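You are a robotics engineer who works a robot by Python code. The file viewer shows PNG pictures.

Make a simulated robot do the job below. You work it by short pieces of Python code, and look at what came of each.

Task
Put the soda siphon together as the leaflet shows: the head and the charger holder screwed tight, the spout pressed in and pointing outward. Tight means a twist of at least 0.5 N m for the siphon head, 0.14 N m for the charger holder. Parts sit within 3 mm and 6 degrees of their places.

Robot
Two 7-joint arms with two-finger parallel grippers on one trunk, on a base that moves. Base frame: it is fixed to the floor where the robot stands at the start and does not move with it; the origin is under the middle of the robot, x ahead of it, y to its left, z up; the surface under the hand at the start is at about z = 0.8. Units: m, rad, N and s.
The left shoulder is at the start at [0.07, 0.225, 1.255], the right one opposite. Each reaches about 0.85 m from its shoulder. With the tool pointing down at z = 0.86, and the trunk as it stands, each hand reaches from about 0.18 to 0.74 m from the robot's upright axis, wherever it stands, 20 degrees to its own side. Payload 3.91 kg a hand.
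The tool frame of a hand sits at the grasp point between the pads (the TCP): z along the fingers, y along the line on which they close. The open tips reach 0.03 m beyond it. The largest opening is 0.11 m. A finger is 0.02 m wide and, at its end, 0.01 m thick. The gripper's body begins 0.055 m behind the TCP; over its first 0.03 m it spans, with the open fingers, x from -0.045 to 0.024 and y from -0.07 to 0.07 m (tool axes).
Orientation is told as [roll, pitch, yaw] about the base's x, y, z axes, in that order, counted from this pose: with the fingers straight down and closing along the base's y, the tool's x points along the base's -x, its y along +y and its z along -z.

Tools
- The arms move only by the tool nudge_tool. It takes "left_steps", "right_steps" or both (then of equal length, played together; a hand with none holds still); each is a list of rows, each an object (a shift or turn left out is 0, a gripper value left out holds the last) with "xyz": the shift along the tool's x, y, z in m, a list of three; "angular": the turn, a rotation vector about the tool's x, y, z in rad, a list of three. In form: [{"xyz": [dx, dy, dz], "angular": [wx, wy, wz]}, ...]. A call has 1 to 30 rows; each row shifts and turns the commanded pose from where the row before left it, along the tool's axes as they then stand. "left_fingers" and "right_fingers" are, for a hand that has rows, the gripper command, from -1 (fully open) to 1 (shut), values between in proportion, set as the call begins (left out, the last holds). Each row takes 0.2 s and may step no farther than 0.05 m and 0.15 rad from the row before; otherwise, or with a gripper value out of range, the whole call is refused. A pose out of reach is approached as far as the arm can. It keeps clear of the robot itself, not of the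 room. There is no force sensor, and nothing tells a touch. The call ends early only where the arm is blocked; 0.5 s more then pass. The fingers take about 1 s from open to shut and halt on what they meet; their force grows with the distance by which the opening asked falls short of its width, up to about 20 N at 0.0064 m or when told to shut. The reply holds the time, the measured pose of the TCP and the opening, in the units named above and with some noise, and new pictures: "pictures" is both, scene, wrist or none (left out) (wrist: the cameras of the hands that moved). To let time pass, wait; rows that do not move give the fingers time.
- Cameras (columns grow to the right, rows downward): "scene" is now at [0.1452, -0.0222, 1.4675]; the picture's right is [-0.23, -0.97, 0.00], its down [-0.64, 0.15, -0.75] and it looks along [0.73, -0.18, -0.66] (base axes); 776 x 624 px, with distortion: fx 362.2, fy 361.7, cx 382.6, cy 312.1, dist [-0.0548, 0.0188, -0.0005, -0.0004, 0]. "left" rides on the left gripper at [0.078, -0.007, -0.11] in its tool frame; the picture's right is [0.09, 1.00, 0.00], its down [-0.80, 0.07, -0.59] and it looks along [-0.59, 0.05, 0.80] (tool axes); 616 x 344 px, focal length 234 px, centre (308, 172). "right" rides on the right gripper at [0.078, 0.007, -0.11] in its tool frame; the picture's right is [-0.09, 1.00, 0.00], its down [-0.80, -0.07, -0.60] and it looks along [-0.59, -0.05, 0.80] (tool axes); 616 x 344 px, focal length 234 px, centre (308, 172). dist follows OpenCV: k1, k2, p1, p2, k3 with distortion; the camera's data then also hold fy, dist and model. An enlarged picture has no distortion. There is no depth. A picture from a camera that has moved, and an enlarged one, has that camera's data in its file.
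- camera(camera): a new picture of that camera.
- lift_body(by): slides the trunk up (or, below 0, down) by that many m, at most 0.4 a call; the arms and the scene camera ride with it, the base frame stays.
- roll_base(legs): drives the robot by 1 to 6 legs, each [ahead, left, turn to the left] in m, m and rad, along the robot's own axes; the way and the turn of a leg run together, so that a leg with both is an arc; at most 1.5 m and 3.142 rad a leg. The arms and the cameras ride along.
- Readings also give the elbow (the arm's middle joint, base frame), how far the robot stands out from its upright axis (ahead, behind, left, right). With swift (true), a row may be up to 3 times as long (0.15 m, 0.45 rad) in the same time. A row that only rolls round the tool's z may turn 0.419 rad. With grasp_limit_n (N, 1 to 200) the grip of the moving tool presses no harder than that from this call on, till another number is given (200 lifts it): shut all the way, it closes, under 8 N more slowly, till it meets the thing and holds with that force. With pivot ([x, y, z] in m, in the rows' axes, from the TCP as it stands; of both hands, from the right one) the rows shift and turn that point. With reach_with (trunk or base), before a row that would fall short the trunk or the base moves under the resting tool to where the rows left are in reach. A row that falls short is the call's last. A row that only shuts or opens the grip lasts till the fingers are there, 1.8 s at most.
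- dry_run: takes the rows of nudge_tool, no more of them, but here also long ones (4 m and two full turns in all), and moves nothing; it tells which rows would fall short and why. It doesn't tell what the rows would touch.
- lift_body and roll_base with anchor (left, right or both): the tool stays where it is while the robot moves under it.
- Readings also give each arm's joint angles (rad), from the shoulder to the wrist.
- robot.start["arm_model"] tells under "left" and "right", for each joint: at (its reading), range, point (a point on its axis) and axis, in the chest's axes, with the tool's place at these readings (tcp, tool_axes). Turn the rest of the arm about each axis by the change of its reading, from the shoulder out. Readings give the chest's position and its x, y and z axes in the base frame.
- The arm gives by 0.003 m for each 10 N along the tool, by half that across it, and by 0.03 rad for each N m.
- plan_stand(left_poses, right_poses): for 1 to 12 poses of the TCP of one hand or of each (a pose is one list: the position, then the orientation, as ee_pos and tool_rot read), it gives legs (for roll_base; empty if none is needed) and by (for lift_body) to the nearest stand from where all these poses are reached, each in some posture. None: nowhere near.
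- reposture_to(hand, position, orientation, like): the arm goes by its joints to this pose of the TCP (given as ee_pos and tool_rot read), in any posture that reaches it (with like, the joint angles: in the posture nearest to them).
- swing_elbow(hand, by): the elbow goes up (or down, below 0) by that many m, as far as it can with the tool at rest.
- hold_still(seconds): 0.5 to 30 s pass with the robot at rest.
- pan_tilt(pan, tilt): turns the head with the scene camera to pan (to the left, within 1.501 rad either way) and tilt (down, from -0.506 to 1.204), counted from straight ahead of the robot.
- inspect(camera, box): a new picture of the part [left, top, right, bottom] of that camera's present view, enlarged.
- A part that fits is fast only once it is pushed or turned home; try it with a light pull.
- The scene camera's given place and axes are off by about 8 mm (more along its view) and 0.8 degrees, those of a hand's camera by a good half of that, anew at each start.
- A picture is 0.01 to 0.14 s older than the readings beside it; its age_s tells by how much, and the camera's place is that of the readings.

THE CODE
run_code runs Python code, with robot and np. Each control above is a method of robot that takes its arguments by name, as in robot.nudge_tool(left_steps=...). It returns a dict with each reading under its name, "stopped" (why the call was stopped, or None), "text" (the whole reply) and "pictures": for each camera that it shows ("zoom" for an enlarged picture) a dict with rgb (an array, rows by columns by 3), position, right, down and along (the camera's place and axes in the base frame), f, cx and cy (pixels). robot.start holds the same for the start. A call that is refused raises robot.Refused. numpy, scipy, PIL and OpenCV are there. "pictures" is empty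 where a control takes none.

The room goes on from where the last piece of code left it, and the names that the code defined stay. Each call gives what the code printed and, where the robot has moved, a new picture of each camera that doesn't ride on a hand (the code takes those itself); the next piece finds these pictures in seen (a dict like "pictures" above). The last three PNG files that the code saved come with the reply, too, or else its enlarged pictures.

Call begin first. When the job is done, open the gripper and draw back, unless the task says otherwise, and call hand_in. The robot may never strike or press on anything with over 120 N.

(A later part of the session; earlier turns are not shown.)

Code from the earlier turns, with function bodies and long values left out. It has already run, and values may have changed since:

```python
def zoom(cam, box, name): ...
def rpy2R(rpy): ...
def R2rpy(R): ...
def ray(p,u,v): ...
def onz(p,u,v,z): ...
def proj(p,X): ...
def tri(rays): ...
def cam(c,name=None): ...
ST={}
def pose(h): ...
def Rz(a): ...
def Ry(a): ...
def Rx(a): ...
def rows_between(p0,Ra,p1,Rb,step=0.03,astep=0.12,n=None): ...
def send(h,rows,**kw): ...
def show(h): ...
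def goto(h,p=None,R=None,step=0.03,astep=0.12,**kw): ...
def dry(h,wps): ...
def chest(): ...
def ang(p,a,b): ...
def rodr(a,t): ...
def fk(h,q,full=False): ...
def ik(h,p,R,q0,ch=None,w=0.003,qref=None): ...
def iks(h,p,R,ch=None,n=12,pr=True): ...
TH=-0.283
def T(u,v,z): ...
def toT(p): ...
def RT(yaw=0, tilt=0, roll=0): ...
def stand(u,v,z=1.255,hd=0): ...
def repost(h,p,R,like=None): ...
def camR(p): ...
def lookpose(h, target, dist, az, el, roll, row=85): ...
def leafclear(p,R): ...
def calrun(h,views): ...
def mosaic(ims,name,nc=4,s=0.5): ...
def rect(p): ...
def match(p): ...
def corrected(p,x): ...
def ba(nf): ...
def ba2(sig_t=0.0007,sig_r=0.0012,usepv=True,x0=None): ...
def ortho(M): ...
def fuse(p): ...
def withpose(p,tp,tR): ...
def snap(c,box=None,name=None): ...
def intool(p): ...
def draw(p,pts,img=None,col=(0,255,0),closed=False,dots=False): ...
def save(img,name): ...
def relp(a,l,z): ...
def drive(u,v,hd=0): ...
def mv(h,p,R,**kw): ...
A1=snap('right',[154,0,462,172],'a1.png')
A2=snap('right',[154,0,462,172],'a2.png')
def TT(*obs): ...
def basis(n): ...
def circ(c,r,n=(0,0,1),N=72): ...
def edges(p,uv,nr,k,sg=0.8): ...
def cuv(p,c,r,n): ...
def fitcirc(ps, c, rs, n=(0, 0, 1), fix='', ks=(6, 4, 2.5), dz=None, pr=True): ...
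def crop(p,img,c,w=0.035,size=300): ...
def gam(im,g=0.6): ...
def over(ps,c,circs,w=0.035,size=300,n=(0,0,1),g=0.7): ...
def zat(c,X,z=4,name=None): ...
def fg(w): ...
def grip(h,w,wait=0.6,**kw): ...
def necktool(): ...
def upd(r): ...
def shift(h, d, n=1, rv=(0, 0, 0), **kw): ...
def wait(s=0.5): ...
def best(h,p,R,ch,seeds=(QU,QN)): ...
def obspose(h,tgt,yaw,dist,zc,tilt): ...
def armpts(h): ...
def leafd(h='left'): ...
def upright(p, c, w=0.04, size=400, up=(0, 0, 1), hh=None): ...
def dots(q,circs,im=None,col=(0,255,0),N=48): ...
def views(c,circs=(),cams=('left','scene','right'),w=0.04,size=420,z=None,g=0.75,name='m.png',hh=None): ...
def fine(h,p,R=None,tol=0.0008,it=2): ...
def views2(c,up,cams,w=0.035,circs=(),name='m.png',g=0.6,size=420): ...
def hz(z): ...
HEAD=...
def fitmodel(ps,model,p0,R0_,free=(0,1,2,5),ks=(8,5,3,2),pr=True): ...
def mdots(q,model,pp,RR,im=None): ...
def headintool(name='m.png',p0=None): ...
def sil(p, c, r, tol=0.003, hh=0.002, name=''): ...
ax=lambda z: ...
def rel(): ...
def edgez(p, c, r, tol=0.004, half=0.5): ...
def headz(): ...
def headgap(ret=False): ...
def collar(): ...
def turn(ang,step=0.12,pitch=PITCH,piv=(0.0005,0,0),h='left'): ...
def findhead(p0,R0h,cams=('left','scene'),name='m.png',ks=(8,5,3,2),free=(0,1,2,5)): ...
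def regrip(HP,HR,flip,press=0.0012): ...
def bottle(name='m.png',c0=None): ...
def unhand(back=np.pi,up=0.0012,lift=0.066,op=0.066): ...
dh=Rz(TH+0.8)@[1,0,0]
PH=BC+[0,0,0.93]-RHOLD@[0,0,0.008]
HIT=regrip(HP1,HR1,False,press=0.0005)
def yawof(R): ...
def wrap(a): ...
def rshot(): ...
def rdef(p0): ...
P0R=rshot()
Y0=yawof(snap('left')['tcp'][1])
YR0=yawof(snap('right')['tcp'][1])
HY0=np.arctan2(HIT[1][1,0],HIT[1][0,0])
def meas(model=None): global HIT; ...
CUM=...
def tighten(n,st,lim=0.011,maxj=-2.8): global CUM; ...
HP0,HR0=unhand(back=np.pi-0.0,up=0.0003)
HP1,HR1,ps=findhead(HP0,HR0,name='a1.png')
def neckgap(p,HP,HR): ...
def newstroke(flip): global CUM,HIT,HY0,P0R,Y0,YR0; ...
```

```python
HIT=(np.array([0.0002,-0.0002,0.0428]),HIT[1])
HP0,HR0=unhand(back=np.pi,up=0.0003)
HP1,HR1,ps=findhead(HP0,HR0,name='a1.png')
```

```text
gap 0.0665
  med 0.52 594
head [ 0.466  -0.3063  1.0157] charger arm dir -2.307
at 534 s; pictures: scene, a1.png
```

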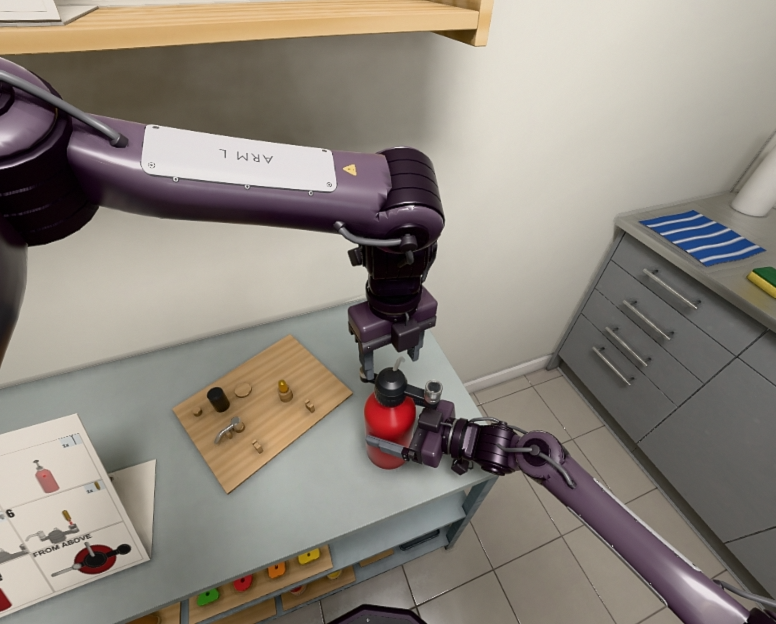

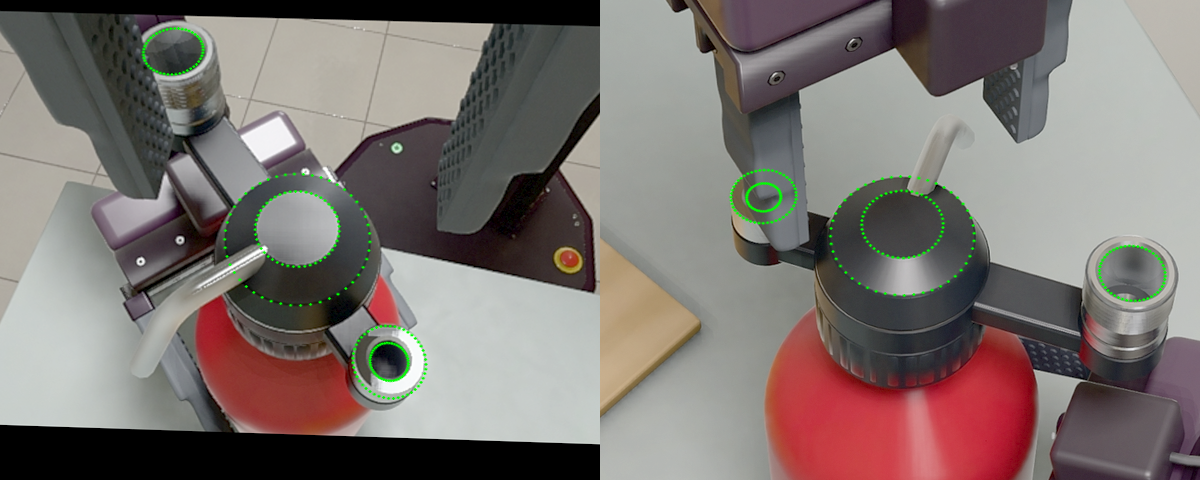

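```python
newstroke(False); tighten(31,0.1)
```

```text
left off [ 1.7 -0.3 -0.1] [-0.    -0.     0.003]
left off [-1.5  1.   0.4] [ 0.001  0.002 -0.007]
  med 0.36 244
in tool [-0.      0.0009  0.0433]
gap 0.0538
gap 0.0535
  med 0.31 243
held [-0.0001  0.0003  0.0439]
cum 0.000 left lag 0.0000 right img 0.0008 right read 0.0016 head-in-hand 0.0009 z 1.0575 gap 0.0535 0.0947 [-0.2  0.2 43.9]
cum 0.100 left lag 0.0060 right img 0.0018 right read 0.0015 head-in-hand 0.0013 z 1.0582 gap 0.0535 0.0947 [-0.2  0.3 43.9]
cum 0.200 left lag 0.0048 right img 0.0017 right read 0.0020 head-in-hand 0.0016 z 1.0582 gap 0.0535 0.0947 [-0.2  0.2 44. ]
cum 0.300 left lag 0.0043 right img 0.0017 right read 0.0044 head-in-hand 0.0025 z 1.0581 gap 0.0535 0.0947 [-0.3  0.2 44. ]
cum 0.400 left lag 0.0099 right img 0.0017 right read 0.0043 head-in-hand 0.0081 z 1.0579 gap 0.0535 0.0947 [-0.4 -0.  44.1]
cum 0.500 left lag 0.0003 right img 0.0018 right read 0.0034 head-in-hand 0.0091 z 1.0574 gap 0.0535 0.0947 [-0.5 -0.  44. ]
cum 0.600 left lag 0.0081 right img 0.0023 right read 0.0032 head-in-hand 0.0074 z 1.0577 gap 0.0535 0.0947 [-0.4  0.  44. ]
cum 0.700 left lag 0.0060 right img 0.0027 right read 0.0024 head-in-hand 0.0068 z 1.0584 gap 0.0535 0.0947 [-0.4  0.1 44. ]
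cum 0.800 left lag 0.0053 right img 0.0026 right read 0.0029 head-in-hand 0.0059 z 1.0573 gap 0.0535 0.0947 [-0.3  0.1 43.9]
cum 0.900 left lag 0.0082 right img 0.0029 right read 0.0046 head-in-hand 0.0055 z 1.0578 gap 0.0535 0.0947 [-0.3  0.1 44. ]
cum 1.000 left lag 0.0037 right img 0.0020 right read 0.0030 head-in-hand 0.0046 z 1.0573 gap 0.0535 0.0947 [-0.3  0.1 43.9]
cum 1.100 left lag 0.0046 right img 0.0015 right read 0.0019 head-in-hand 0.0035 z 1.0582 gap 0.0535 0.0947 [-0.2  0.2 43.8]
cum 1.200 left lag 0.0035 right img 0.0023 right read 0.0023 head-in-hand 0.0040 z 1.0583 gap 0.0535 0.0947 [-0.2  0.1 43.9]
cum 1.300 left lag 0.0064 right img 0.0024 right read 0.0034 head-in-hand 0.0052 z 1.0582 gap 0.0535 0.0947 [-0.3  0.1 44. ]
cum 1.400 left lag 0.0075 right img 0.0022 right read 0.0024 head-in-hand 0.0057 z 1.0583 gap 0.0535 0.0947 [-0.3  0.1 44. ]
cum 1.500 left lag 0.0066 right img 0.0026 right read 0.0025 head-in-hand 0.0061 z 1.0571 gap 0.0535 0.0947 [-0.4  0.  44.1]
cum 1.600 left lag 0.0068 right img 0.0021 right read 0.0026 head-in-hand 0.0057 z 1.0575 gap 0.0535 0.0947 [-0.3  0.  44.1]
cum 1.700 left lag 0.0032 right img 0.0020 right read 0.0035 head-in-hand 0.0062 z 1.0578 gap 0.0535 0.0947 [-0.4  0.  44.1]
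cum 1.800 left lag 0.0019 right img 0.0024 right read 0.0028 head-in-hand 0.0080 z 1.0569 gap 0.0535 0.0947 [-0.3  0.  44.1]
cum 1.900 left lag 0.0046 right img 0.0019 right read 0.0037 head-in-hand 0.0081 z 1.0566 gap 0.0535 0.0947 [-0.3 -0.  44.1]
cum 2.000 left lag 0.0071 right img 0.0024 right read 0.0034 head-in-hand 0.0078 z 1.0573 gap 0.0535 0.0947 [-0.3  0.  44. ]
cum 2.100 left lag 0.0053 right img 0.0023 right read 0.0033 head-in-hand 0.0085 z 1.0573 gap 0.0535 0.0947 [-0.4 -0.  44.1]
cum 2.200 left lag 0.0047 right img 0.0023 right read 0.0023 head-in-hand 0.0082 z 1.0576 gap 0.0535 0.0947 [-0.3  0.  44. ]
cum 2.300 left lag 0.0054 right img 0.0018 right read 0.0025 head-in-hand 0.0078 z 1.0577 gap 0.0535 0.0947 [-0.3  0.1 43.9]
cum 2.400 left lag 0.0074 right img 0.0021 right read 0.0022 head-in-hand 0.0080 z 1.0573 gap 0.0535 0.0947 [-0.3  0.  43.9]
cum 2.500 left lag 0.0072 right img 0.0021 right read 0.0027 head-in-hand 0.0086 z 1.0580 gap 0.0535 0.0947 [-0.3  0.  43.9]
cum 2.600 left lag 0.0058 right img 0.0022 right read 0.0042 head-in-hand 0.0072 z 1.0572 gap 0.0535 0.0947 [-0.4  0.1 44. ]
cum 2.700 left lag 0.0064 right img 0.0026 right read 0.0030 head-in-hand 0.0067 z 1.0580 gap 0.0535 0.0947 [-0.4  0.1 44. ]
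cum 2.800 left lag 0.0080 right img 0.0013 right read 0.0012 head-in-hand 0.0064 z 1.0569 gap 0.0535 0.0947 [-0.4  0.1 44. ]
cum 2.900 left lag 0.0053 right img 0.0017 right read 0.0020 head-in-hand 0.0060 z 1.0566 gap 0.0535 0.0947 [-0.4  0.1 43.9]
cum 3.000 left lag 0.0049 right img 0.0025 right read 0.0024 head-in-hand 0.0060 z 1.0562 gap 0.0535 0.0947 [-0.4  0.1 43.9]
cum 3.100 left lag 0.0054 right img 0.0021 right read 0.0030 head-in-hand 0.0047 z 1.0564 gap 0.0535 0.0947 [-0.3  0.1 43.9]
at 589 s; pictures: scene, a1.png
```

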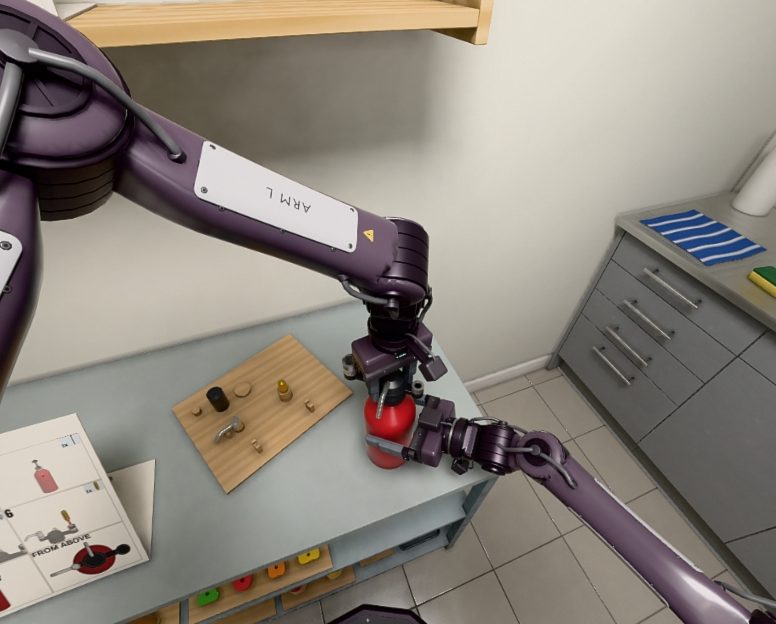

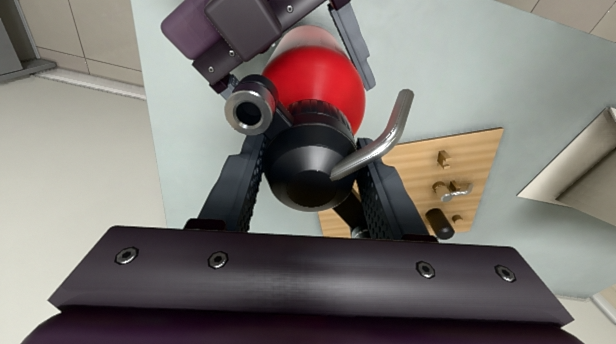

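```python
HP0,HR0=unhand(back=np.pi,up=0.0003)
HP1,HR1,ps=findhead(HP0,HR0,name='a2.png')
LB=[120,25,458,214]
def meas():
    global HIT
    pL=snap('left',LB); tp,tR=pL['tcp']
    lag=wrap(yawof(tR)-(Y0-CUM)); rd=rdef(P0R); rr=wrap(yawof(snap('right')['tcp'][1])-YR0)
    HIT=fitmodel([intool(pL)],HEAD[2:],*HIT,free=(5,),ks=(8,4,2),pr=False); slip=wrap(np.arctan2(HIT[1][1,0],HIT[1][0,0])-HY0)
    print(f'cum {CUM:.3f} Llag {lag:.4f} Rimg {-rd:.4f} Rread {-rr:.4f} slip {slip:.4f} z {tp[2]:.4f}',ST['left_finger_gap'],ST['right_finger_gap'])
    return lag,-rd,slip
newstroke(True); tighten(31,0.1,lim=0.012)
```

```text
gap 0.0667
  med 0.33 648
head [ 0.4654 -0.3065  1.0145] charger arm dir 0.883
left off [ 1.4 -1.  -0.9] [0.004 0.003 0.002]
left off [0.3 2.1 0.3] [ 0.001 -0.003 -0.005]
  med 0.54 180
in tool [-0.0002  0.0023  0.0447]
gap 0.054
gap 0.0536
  med 0.33 178
held [ 0.0017 -0.0001  0.0435]
cum 0.000 Llag 0.0000 Rimg 0.0005 Rread 0.0013 slip -0.0152 z 1.0585 0.0536 0.0947
cum 0.100 Llag 0.0024 Rimg 0.0025 Rread 0.0025 slip -0.0178 z 1.0580 0.0536 0.0947
cum 0.200 Llag 0.0033 Rimg 0.0021 Rread 0.0022 slip -0.0178 z 1.0575 0.0536 0.0947
cum 0.300 Llag 0.0037 Rimg 0.0020 Rread 0.0021 slip -0.0155 z 1.0567 0.0536 0.0947
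cum 0.400 Llag 0.0009 Rimg 0.0023 Rread 0.0033 slip -0.0155 z 1.0575 0.0536 0.0947
cum 0.500 Llag 0.0019 Rimg 0.0025 Rread 0.0035 slip -0.0184 z 1.0567 0.0536 0.0947
cum 0.600 Llag 0.0029 Rimg 0.0025 Rread 0.0030 slip -0.0194 z 1.0569 0.0536 0.0947
cum 0.700 Llag 0.0051 Rimg 0.0025 Rread 0.0029 slip -0.0194 z 1.0572 0.0536 0.0947
cum 0.800 Llag 0.0017 Rimg 0.0023 Rread 0.0029 slip -0.0193 z 1.0577 0.0536 0.0947
cum 0.900 Llag 0.0057 Rimg 0.0024 Rread 0.0013 slip -0.0193 z 1.0568 0.0536 0.0947
cum 1.000 Llag 0.0018 Rimg 0.0020 Rread 0.0011 slip -0.0192 z 1.0567 0.0536 0.0947
cum 1.100 Llag 0.0056 Rimg 0.0024 Rread 0.0015 slip -0.0223 z 1.0567 0.0536 0.0947
cum 1.200 Llag 0.0000 Rimg 0.0023 Rread 0.0017 slip -0.0218 z 1.0566 0.0536 0.0947
cum 1.300 Llag 0.0034 Rimg 0.0020 Rread 0.0006 slip -0.0191 z 1.0570 0.0536 0.0947
cum 1.400 Llag 0.0039 Rimg 0.0024 Rread 0.0021 slip -0.0200 z 1.0571 0.0536 0.0947
cum 1.500 Llag 0.0045 Rimg 0.0023 Rread 0.0014 slip -0.0206 z 1.0576 0.0536 0.0947
cum 1.600 Llag 0.0053 Rimg 0.0024 Rread 0.0030 slip -0.0219 z 1.0579 0.0536 0.0947
cum 1.700 Llag 0.0027 Rimg 0.0032 Rread 0.0029 slip -0.0217 z 1.0578 0.0536 0.0947
cum 1.800 Llag 0.0020 Rimg 0.0041 Rread 0.0047 slip -0.0213 z 1.0574 0.0536 0.0947
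cum 1.900 Llag 0.0047 Rimg 0.0036 Rread 0.0034 slip -0.0218 z 1.0573 0.0536 0.0947
cum 2.000 Llag 0.0005 Rimg 0.0052 Rread 0.0050 slip -0.0218 z 1.0572 0.0536 0.0947
cum 2.100 Llag 0.0112 Rimg 0.0061 Rread 0.0058 slip -0.0210 z 1.0577 0.0536 0.0947
cum 2.200 Llag 0.0039 Rimg 0.0077 Rread 0.0080 slip -0.0205 z 1.0564 0.0536 0.0947
cum 2.300 Llag 0.0054 Rimg 0.0085 Rread 0.0073 slip -0.0218 z 1.0572 0.0536 0.0947
cum 2.400 Llag 0.0090 Rimg 0.0113 Rread 0.0123 slip -0.0244 z 1.0565 0.0536 0.0947
cum 2.500 Llag 0.0126 Rimg 0.0106 Rread 0.0099 slip -0.0105 z 1.0572 0.0534 0.0946
at 641 s; pictures: scene, a2.png, a1.png
```

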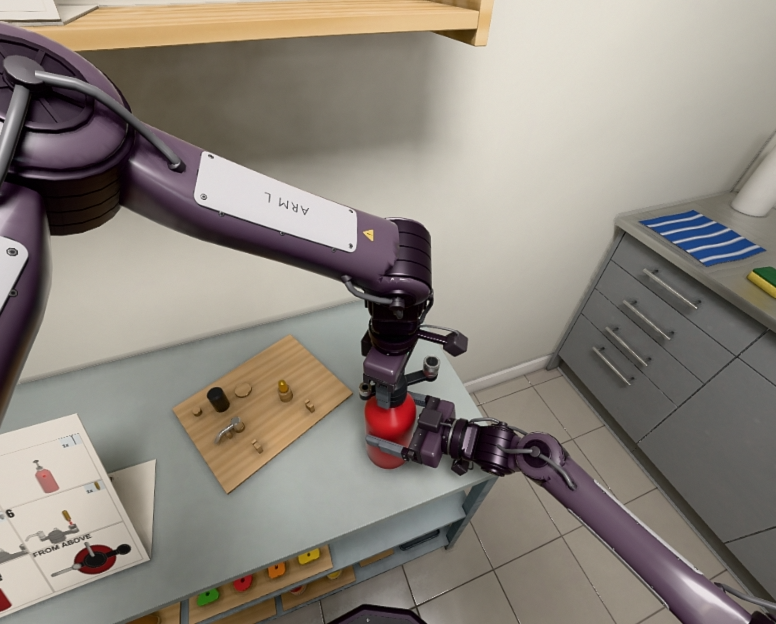

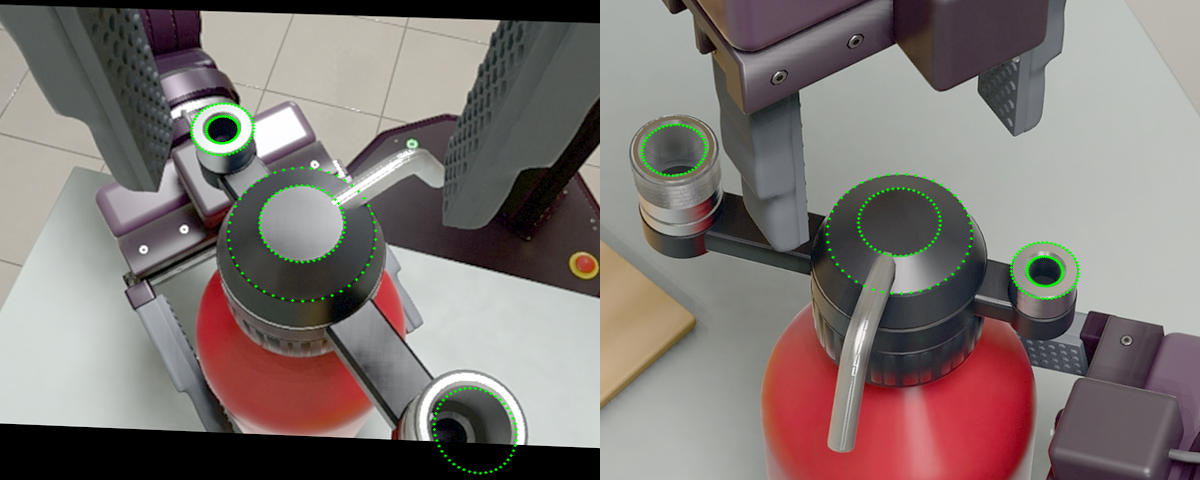

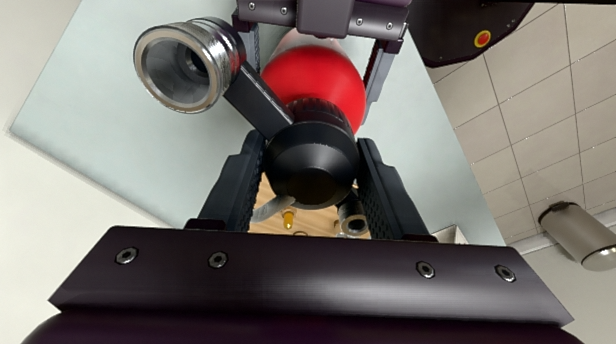

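```python
def tighten2(n,st,lim,maxj=-2.85,maxslip=0.06):
    global CUM
    for i in range(n):
        if ST['left_joint angles'][6]-st<maxj: print('stroke end'); break
        turn(st,step=0.025,piv=(0,0,0)); CUM+=st; wait()
        lag,rd,slip=meas()
        if rd>lim or lag>lim+0.008 or abs(slip)>maxslip: break
    save(snap('left')['rgb'],'a1.png')
tighten2(12,0.05,0.023)
```

```text
cum 2.550 Llag 0.0104 Rimg 0.0096 Rread 0.0085 slip -0.0300 z 1.0570 0.0534 0.0946
cum 2.600 Llag 0.0139 Rimg 0.0096 Rread 0.0095 slip -0.0155 z 1.0568 0.0535 0.0946
cum 2.650 Llag 0.0068 Rimg 0.0079 Rread 0.0078 slip -0.0126 z 1.0567 0.0532 0.0946
cum 2.700 Llag 0.0104 Rimg 0.0110 Rread 0.0106 slip -0.0164 z 1.0562 0.0534 0.0946
cum 2.750 Llag 0.0130 Rimg 0.0135 Rread 0.0119 slip -0.0208 z 1.0573 0.0534 0.0946
cum 2.800 Llag 0.0138 Rimg 0.0145 Rread 0.0141 slip -0.0208 z 1.0571 0.0534 0.0946
cum 2.850 Llag 0.0173 Rimg 0.0155 Rread 0.0154 slip -0.0196 z 1.0563 0.0534 0.0946
cum 2.900 Llag 0.0183 Rimg 0.0172 Rread 0.0167 slip -0.0278 z 1.0571 0.0534 0.0946
cum 2.950 Llag 0.0199 Rimg 0.0171 Rread 0.0177 slip -0.0298 z 1.0567 0.0534 0.0946
cum 3.000 Llag 0.0232 Rimg 0.0190 Rread 0.0201 slip -0.0300 z 1.0560 0.0534 0.0946
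cum 3.050 Llag 0.0214 Rimg 0.0193 Rread 0.0199 slip -0.0320 z 1.0566 0.0534 0.0946
cum 3.100 Llag 0.0258 Rimg 0.0194 Rread 0.0193 slip -0.0340 z 1.0568 0.0534 0.0946
at 654 s; pictures: scene, a1.png
```

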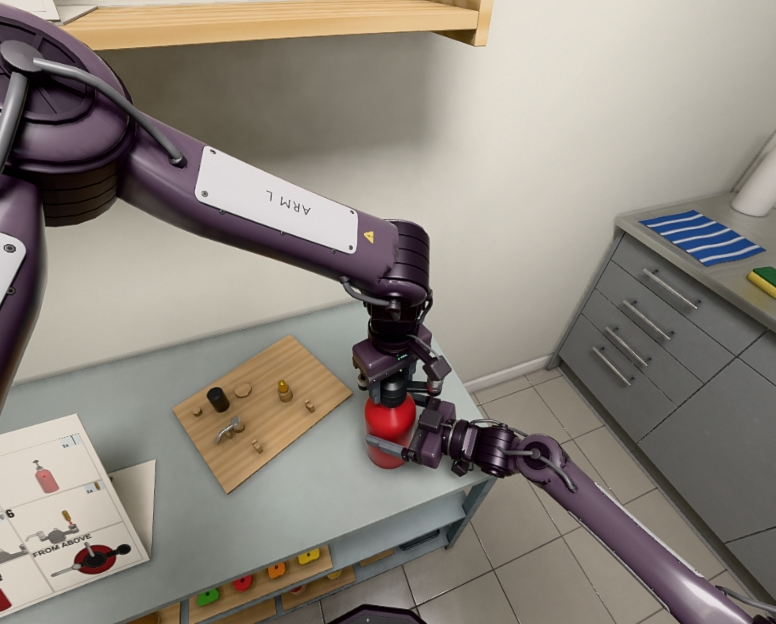

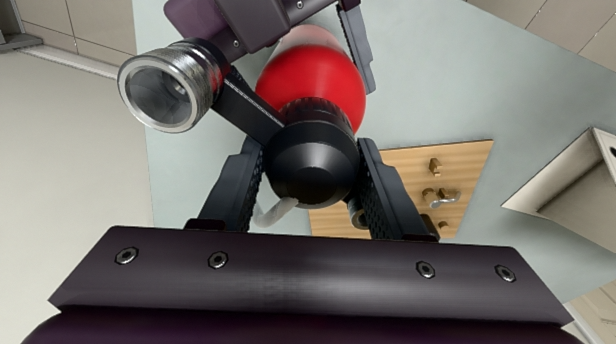

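```python
print(ST['left_joint angles'])
tighten2(3,0.04,0.026,maxj=-2.93,maxslip=1)
```

```text
[2.049, 0.084, -2.316, 1.644, -0.843, 0.421, -2.492]
cum 3.140 Llag 0.0148 Rimg 0.0160 Rread 0.0144 slip -0.0342 z 1.0565 0.0534 0.0945
cum 3.180 Llag 0.0183 Rimg 0.0143 Rread 0.0133 slip -0.0422 z 1.0566 0.0534 0.0944
cum 3.220 Llag 0.0214 Rimg 0.0152 Rread 0.0148 slip -0.0448 z 1.0570 0.0534 0.0944
at 658 s; pictures: scene, a1.png
```

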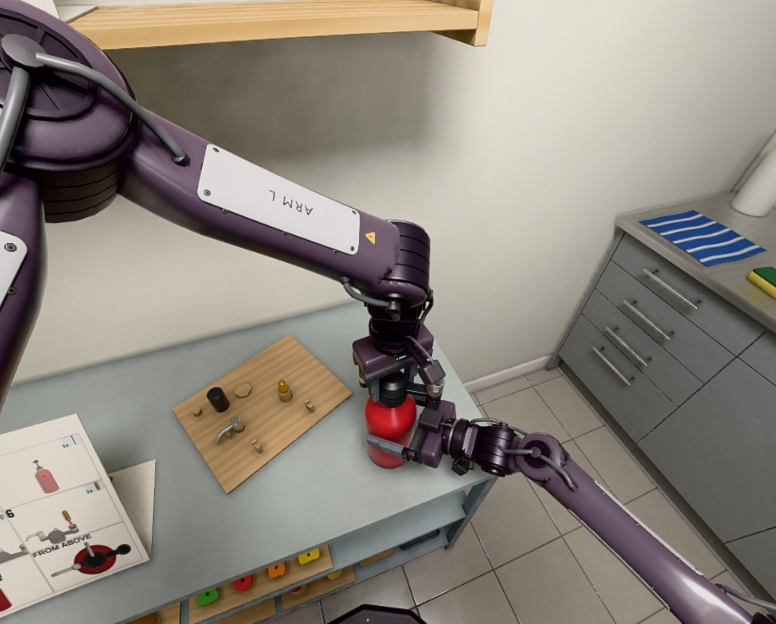

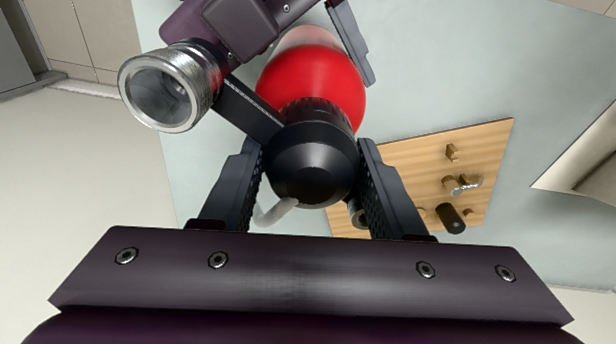

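```python
turn(-0.025,step=0.025,piv=(0,0,0)); CUM-=0.025; wait(1); meas()
shift('left',[0,0,-0.003],n=2); shift('right',[0,0,-0.0006]); wait(1); meas()
tighten2(10,0.025,0.026,maxj=-2.93,maxslip=1); print(ST['left_joint angles'])
```

```text
cum 3.195 Llag 0.0034 Rimg 0.0053 Rread 0.0054 slip -0.0464 z 1.0567 0.0534 0.0944
cum 3.195 Llag 0.0033 Rimg 0.0054 Rread 0.0045 slip -0.0509 z 1.0566 0.0534 0.0944
cum 3.220 Llag 0.0150 Rimg 0.0112 Rread 0.0117 slip -0.0518 z 1.0560 0.0534 0.0944
cum 3.245 Llag 0.0183 Rimg 0.0155 Rread 0.0150 slip -0.0517 z 1.0564 0.0534 0.0944
cum 3.270 Llag 0.0138 Rimg 0.0094 Rread 0.0089 slip -0.0531 z 1.0564 0.0534 0.0939
cum 3.295 Llag 0.0157 Rimg 0.0106 Rread 0.0105 slip -0.0565 z 1.0567 0.0536 0.094
cum 3.320 Llag 0.0151 Rimg 0.0102 Rread 0.0108 slip -0.0536 z 1.0566 0.0536 0.0936
cum 3.345 Llag 0.0149 Rimg 0.0078 Rread 0.0068 slip -0.0575 z 1.0558 0.0536 0.0931
cum 3.370 Llag 0.0151 Rimg 0.0151 Rread 0.0148 slip -0.0591 z 1.0566 0.0536 0.0931
cum 3.395 Llag 0.0215 Rimg 0.0178 Rread 0.0172 slip -0.0582 z 1.0568 0.0536 0.0931
cum 3.420 Llag 0.0211 Rimg 0.0217 Rread 0.0231 slip -0.0589 z 1.0561 0.0538 0.0931
cum 3.445 Llag 0.0234 Rimg 0.0232 Rread 0.0244 slip -0.0522 z 1.0567 0.0538 0.0932
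[2.086, 0.045, -2.372, 1.648, -0.764, 0.456, -2.798]
at 671 s; pictures: scene, a1.png
```

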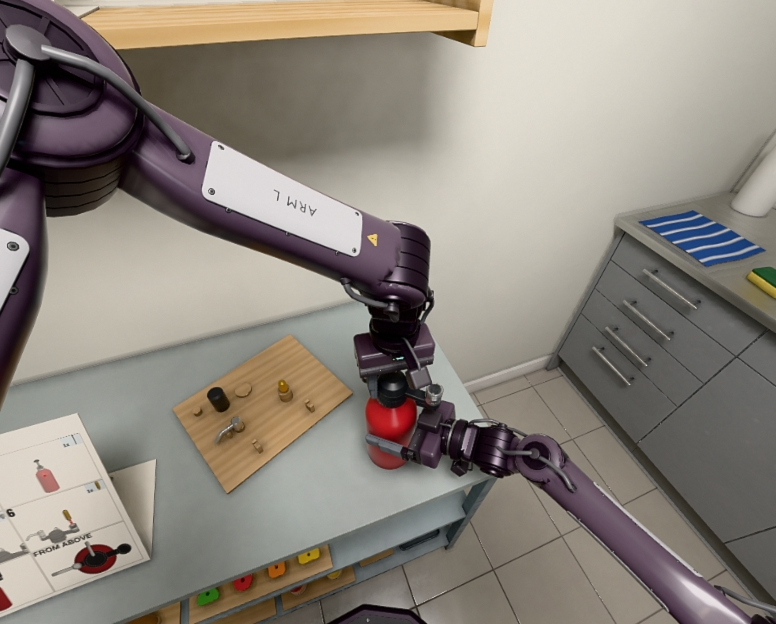

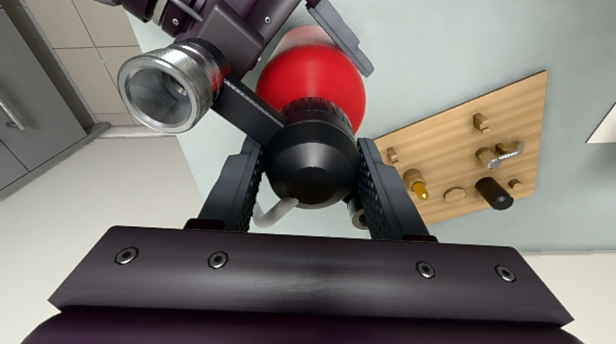

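```python
tighten2(4,0.025,0.0265,maxj=-2.93,maxslip=1); print(ST['left_joint angles'])
```

```text
cum 3.470 Llag 0.0266 Rimg 0.0242 Rread 0.0267 slip -0.0521 z 1.0561 0.0538 0.0932
cum 3.495 Llag 0.0274 Rimg 0.0247 Rread 0.0265 slip -0.0526 z 1.0562 0.0538 0.0932
cum 3.520 Llag 0.0325 Rimg 0.0258 Rread 0.0296 slip -0.0476 z 1.0560 0.0538 0.0935
cum 3.545 Llag 0.0405 Rimg 0.0270 Rread 0.0301 slip -0.0464 z 1.0567 0.0535 0.0937
[2.094, 0.037, -2.388, 1.648, -0.745, 0.464, -2.871]
at 674 s; pictures: scene, a1.png
```

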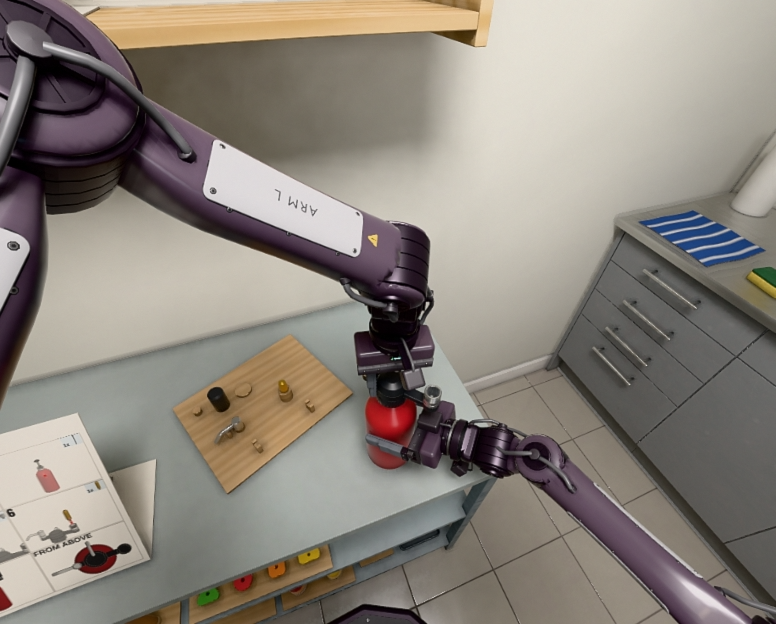

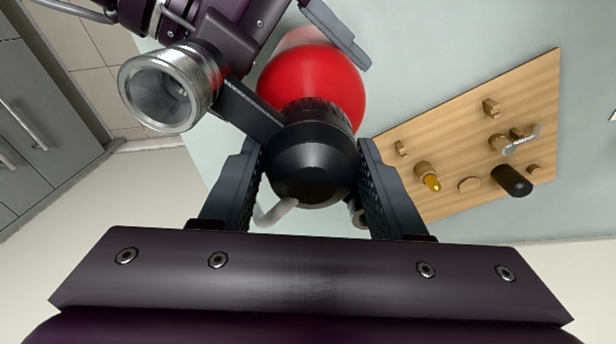

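```python
turn(-0.055,step=0.02,piv=(0,0,0),pitch=0); CUM-=0.055; shift('left',[0,0,0.0025]); wait(); meas()
grip('left',0.066); meas()
turn(-0.2,step=0.05,piv=(0,0,0),pitch=0); wait()
HIT=(np.array([0.0,0,0.0435]),HIT[1]); tp,tR=snap('left')['tcp']
yh=float(np.arctan2(*toT(-tR[:,0])[1::-1]))+np.radians(41)-np.pi; print(yh)
shift('left',[0,0,0.07],n=6); turn(-np.pi,step=0.3,pitch=0,piv=(0,0,0)); wait()
HP1,HR1,ps=findhead(np.r_[HP1[:2],1.0125],Rz(TH+yh),name='a2.png',ks=(14,8,5,3,2)); show('right')
```

```text
cum 3.490 Llag 0.0072 Rimg 0.0064 Rread 0.0064 slip -0.0421 z 1.0563 0.0535 0.0937
gap 0.0655
cum 3.490 Llag -0.0016 Rimg -0.0004 Rread 0.0013 slip -0.0386 z 1.0578 0.0655 0.0937
-2.4085004465410034
  med 0.56 611
head [ 0.4644 -0.3076  1.0131] charger arm dir -2.391
right pos [ 0.3541 -0.4286  0.9306] rot [ 0.008 -1.353  0.508] gap 0.0937 q [0.283, 0.506, -0.78, 1.424, -0.565, 0.318, 0.321] elbow [-0.1367, -0.4929, 1.1023]
at 684 s; pictures: scene, a2.png
```

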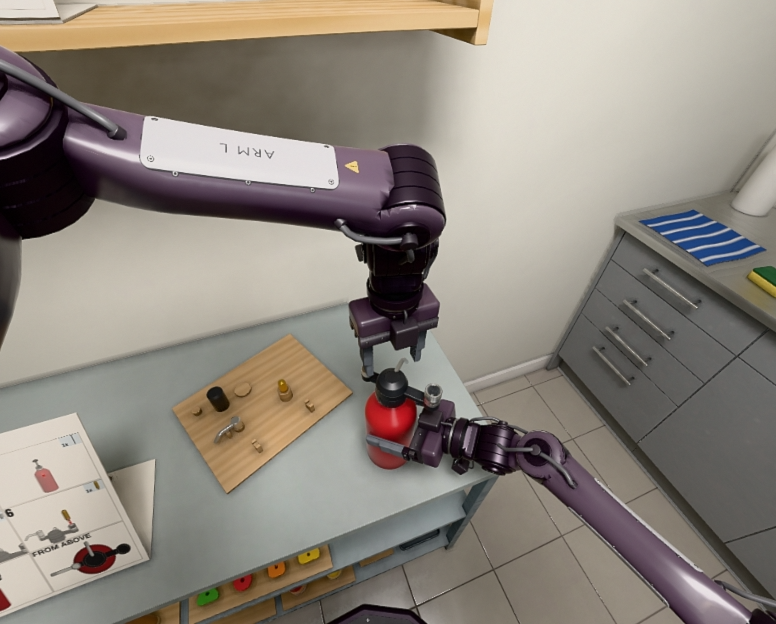

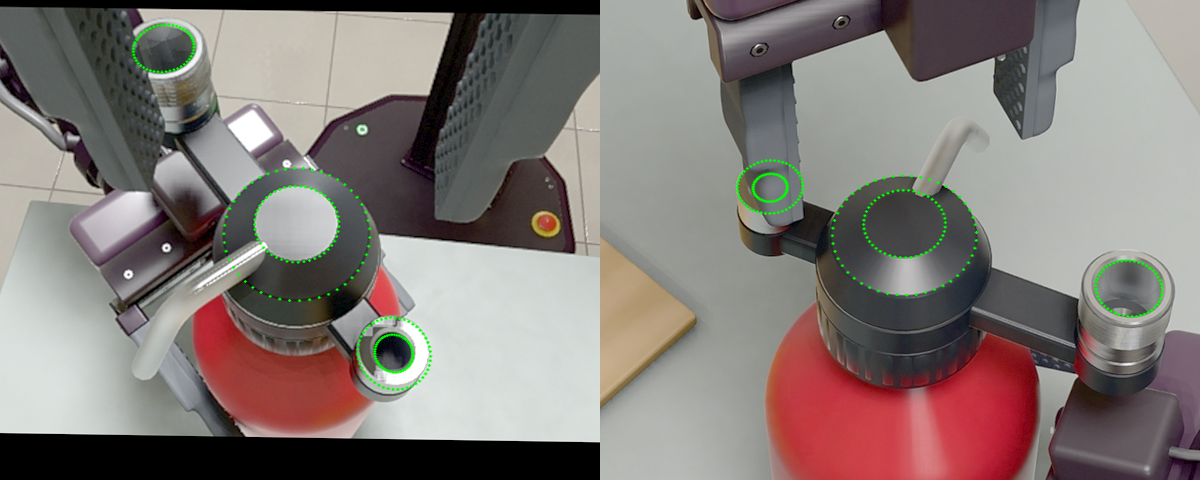

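```python
grip('right',0.11,wait=0.8)
shift('right',-0.13*dh,n=8)
BC=np.r_[HP1[:2],0]
POBS,ROBS=obspose('right',BC,1.1,0.30,1.085,1.0)
mv('right',PH-0.18*dh+[0,0,0.1],RT(0.9,1.2)); mv('right',POBS,ROBS); show('right')
HP1,HR1,ps=findhead(HP1,HR1,name=None)
HIT=regrip(HP1,HR1,False,press=0)
turn(1.22,step=0.06,pitch=0,piv=(0,0,0)); wait()
HP0,HR0=unhand(back=0,up=0,lift=0.075)
HP1,HR1,ps=findhead(HP0,HR0,name='a1.png')
ps=views(HP1+[0,0,0.035],[],cams=('right',),w=0.1,size=900,hh=500,name='a2.png')
```

```text
gap 0.1098
!! right err 0.006 []
!! right err 0.0055 []
right pos [ 0.2553 -0.5502  1.087 ] rot [ 0.001 -1.004  0.825] gap 0.1098 q [0.695, 0.918, -0.684, 1.663, -1.225, 0.396, 0.546] elbow [-0.1685, -0.5984, 1.2175]
  med 0.63 580
head [ 0.4645 -0.3078  1.0128] charger arm dir -2.394
left off [-1.3  0.8 -0.2] [ 0.    -0.005 -0.002]
left off [-0.6 -0.8 -0.2] [-0.006 -0.001  0.006]
  med 0.37 236
in tool [ 0.0004 -0.0007  0.0435]
gap 0.0539
gap 0.0537
  med 0.32 234
held [ 0.0005 -0.0001  0.0441]
gap 0.0663
  med 0.51 606
head [ 0.4646 -0.3066  1.0132] charger arm dir 2.686
at 707 s; pictures: scene, a1.png, a2.png
```

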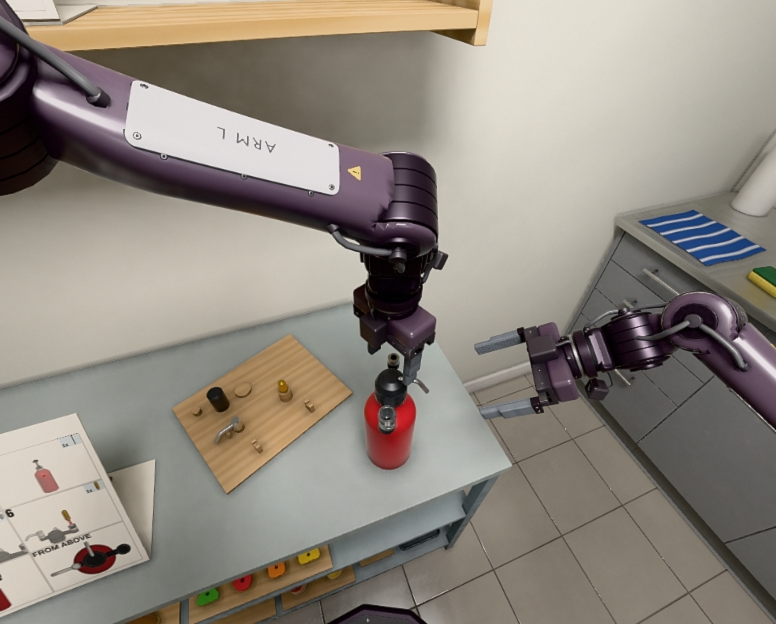

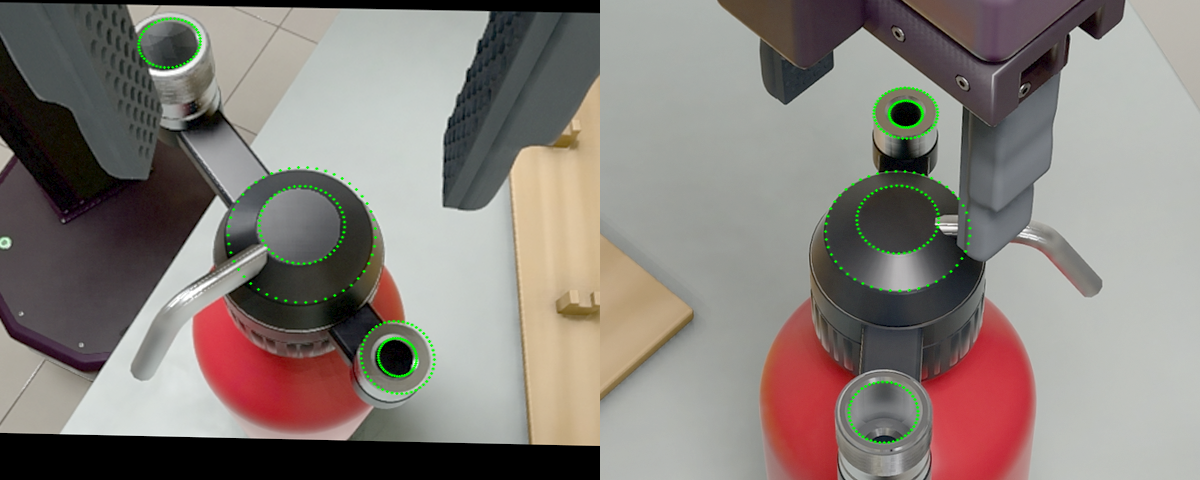

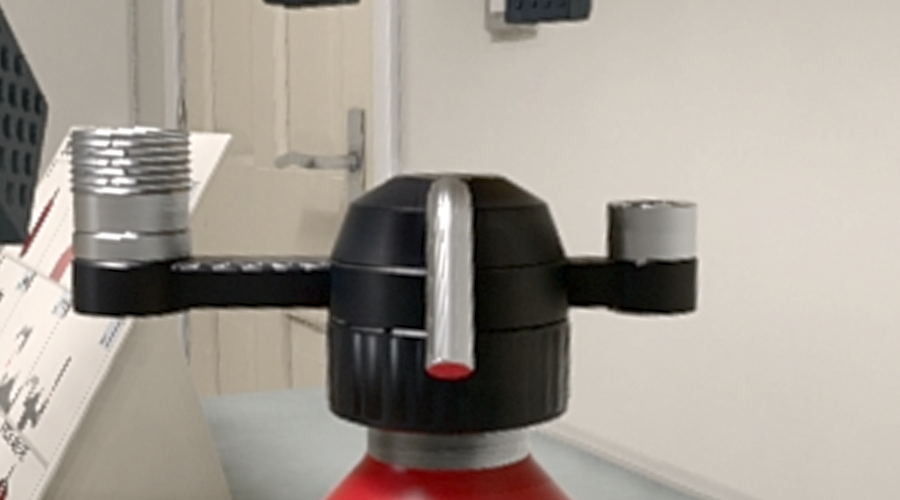

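```python
SP=T(0.6135,-0.0126,0.8425)
mv('left',T(0.56,-0.15,1.13),RT(-2.5),step=0.03); mv('left',T(0.60,-0.03,1.0),RT(-1.15)); mv('left',SP+[0,0,0.07],RT(-1.15),left_fingers=fg(0.05)); show('left'); print(leafd())
D1=zat('left',SP+T(-0.01,0.02,0),2.5,'a1.png'); D2=zat('scene',SP,6,'a2.png')
c,r_,_=fitcirc([D1,D2,A1,A2],SP,[0.0068],ks=(4,2)); 
mosaic(over([D1,D2,A1,A2],c,[(r_[0],0),(0.009,-0.002),(0.009,-0.02)],w=0.03),'m.png',4,1)
```

```text
left pos [ 0.5839 -0.1859  0.9128] rot [ 0.002 -0.002 -1.44 ] gap 0.0504 q [1.536, 0.904, -2.155, 1.442, -0.956, 0.049, 1.426] elbow [0.487, 0.0343, 1.345]
0.183
  fit c [ 0.613  -0.0138  0.8448] r [0.0078] n [0. 0. 1.] med 0.39 210
at 715 s; pictures: scene, a1.png, a2.png, m.png
```

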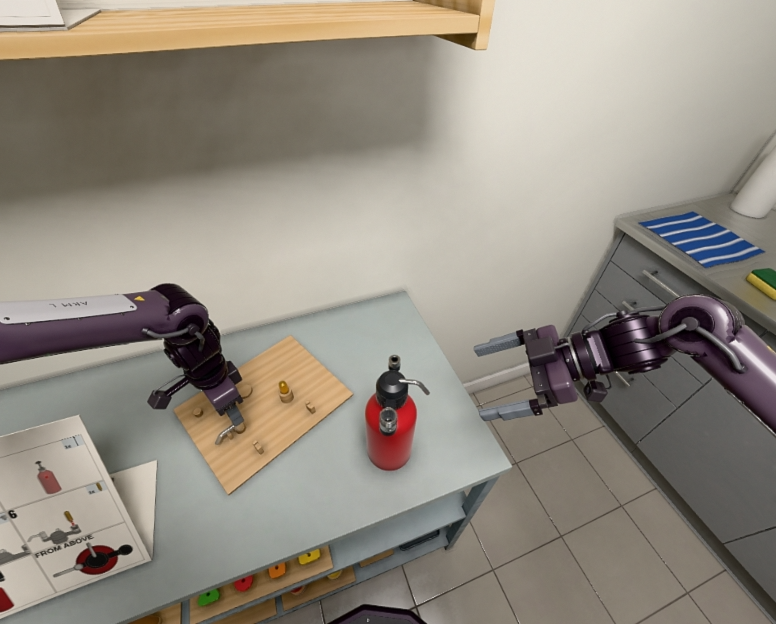

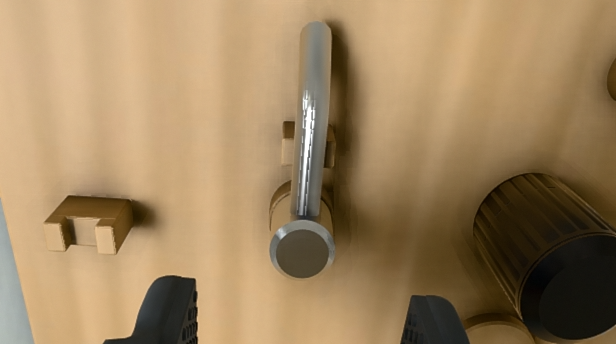

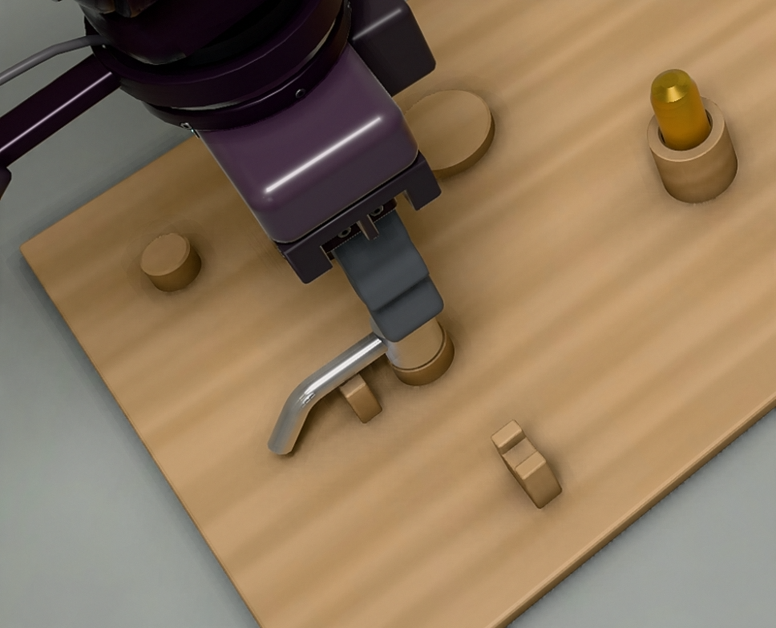

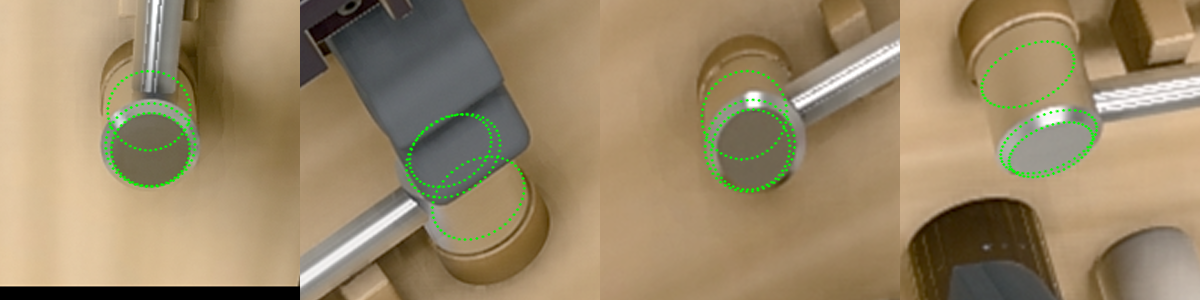

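```python
SP,_,_=fitcirc([D1,A2],c,[0.0078,0.0098],dz=[0,-0.002],fix='r',ks=(3,2))
n1=onz(D1,305.5,205,0.835); n2=onz(D1,313,95,0.835); n3=onz(D1,316,30,0.822)
for x in[n2,n3]: print(np.arctan2(*toT(x-n1)[1::-1]),np.arctan2(*toT(x-SP)[1::-1]),np.linalg.norm((x-SP)[:2]))
yS=float(np.arctan2(*toT(n3-n1)[1::-1])); RSP=RT(yS-np.pi)
fine('left',SP+[0,0,0.04],RSP,it=1); grip('left',0.036); fine('left',SP+[0,0,0.012],RSP)
SPOUT=[((0,0,0),0.0078,'all')]
pL=snap('left',[231,100,385,186]); tp,tR=pL['tcp']; c,_,_=fitcirc([pL],SP,[0.0078],fix='zr',ks=(14,7,3)); d=tR.T@(c-tp); print('in tool',d)
c2,_,_=fitcirc([pL],c,[0.0078],fix='r',ks=(3,2)); print(tR.T@(c2-tp))
save(dots(pL,[(c,0.0078),(c-[0,0,0.002],0.0098),(c-[0,0,0.026],0.0098)]),'a1.png')
```

```text
fit c [ 0.6129 -0.0138  0.8449] r [0.0078 0.0098] n [0. 0. 1.] med 0.37 273
2.0160697254396887 2.0017812839645472 0.04192413942680293
2.0118669808625214 2.002007455581513 0.05590871193015096
left off [ 1.9  0.9 -1.2] [0.001 0.002 0.001]
gap 0.0365
left off [-0.5  0.3 -0.5] [ 0.    -0.004  0.   ]
  fit c [ 0.6126 -0.0131  0.8449] r [0.0078] n [0. 0. 1.] med 0.39 71
in tool [0.0004 0.0004 0.0115]
  fit c [ 0.6122 -0.0125  0.8458] r [0.0078] n [0. 0. 1.] med 0.19 71
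[0.001  0.0003 0.0106]
at 720 s; pictures: scene, a1.png
```

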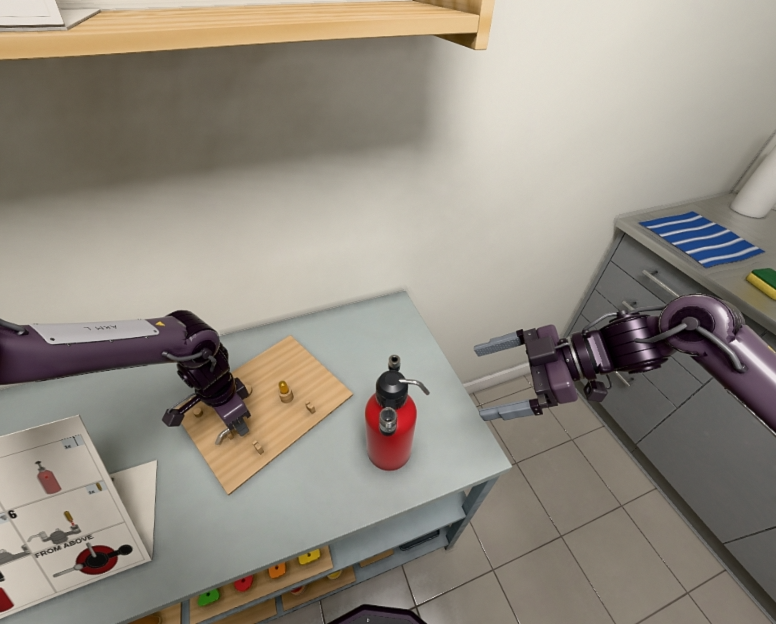

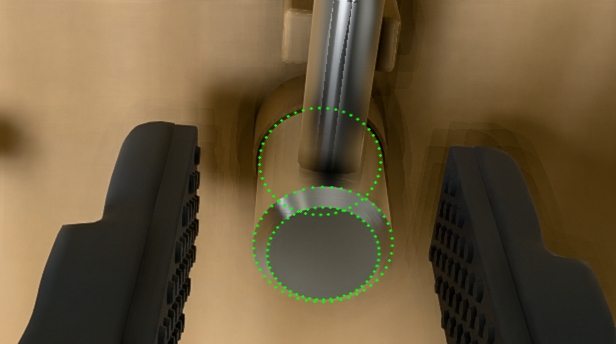

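```python
send('left',[{'xyz':[0.0004,0.0003,0]}])
grip('left',0,wait=1.3,grasp_limit_n=5); grip('left',0,wait=0.5,grasp_limit_n=200)
def spoutintool(name):
    pL=intool(snap('left',[185,20,431,157])); pZ=intool(snap('left',[231,100,385,186]))
    c,_,_=fitcirc([pZ],np.array([0.0003,0,0.0113]),[0.0078],fix='r',ks=(10,5,2),pr=False); print('top in tool',c)
    im=draw(pL,[c+[0.012,0,0.0095],c+[0.042,0,0.0095],c+[0.056,0,0.023]]); mosaic([im,dots(pZ,[(c,0.0078),(c+[0,0,0.026],0.0098)])],name,2,1); return c
ST_=spoutintool('a1.png')
shift('left',[0,0,0.03],n=8); wait(); ST_=spoutintool('a2.png'); print(ST['left_finger_gap'])
zat('scene',SP+[0,0,0.01],6,'a3.png');
```

```text
gap 0.0186
gap 0.0184
top in tool [ 0.0011 -0.0001  0.0108]
top in tool [ 0.0014 -0.0001  0.0104]
0.0184
at 727 s; pictures: scene, a1.png, a2.png, a3.png
```

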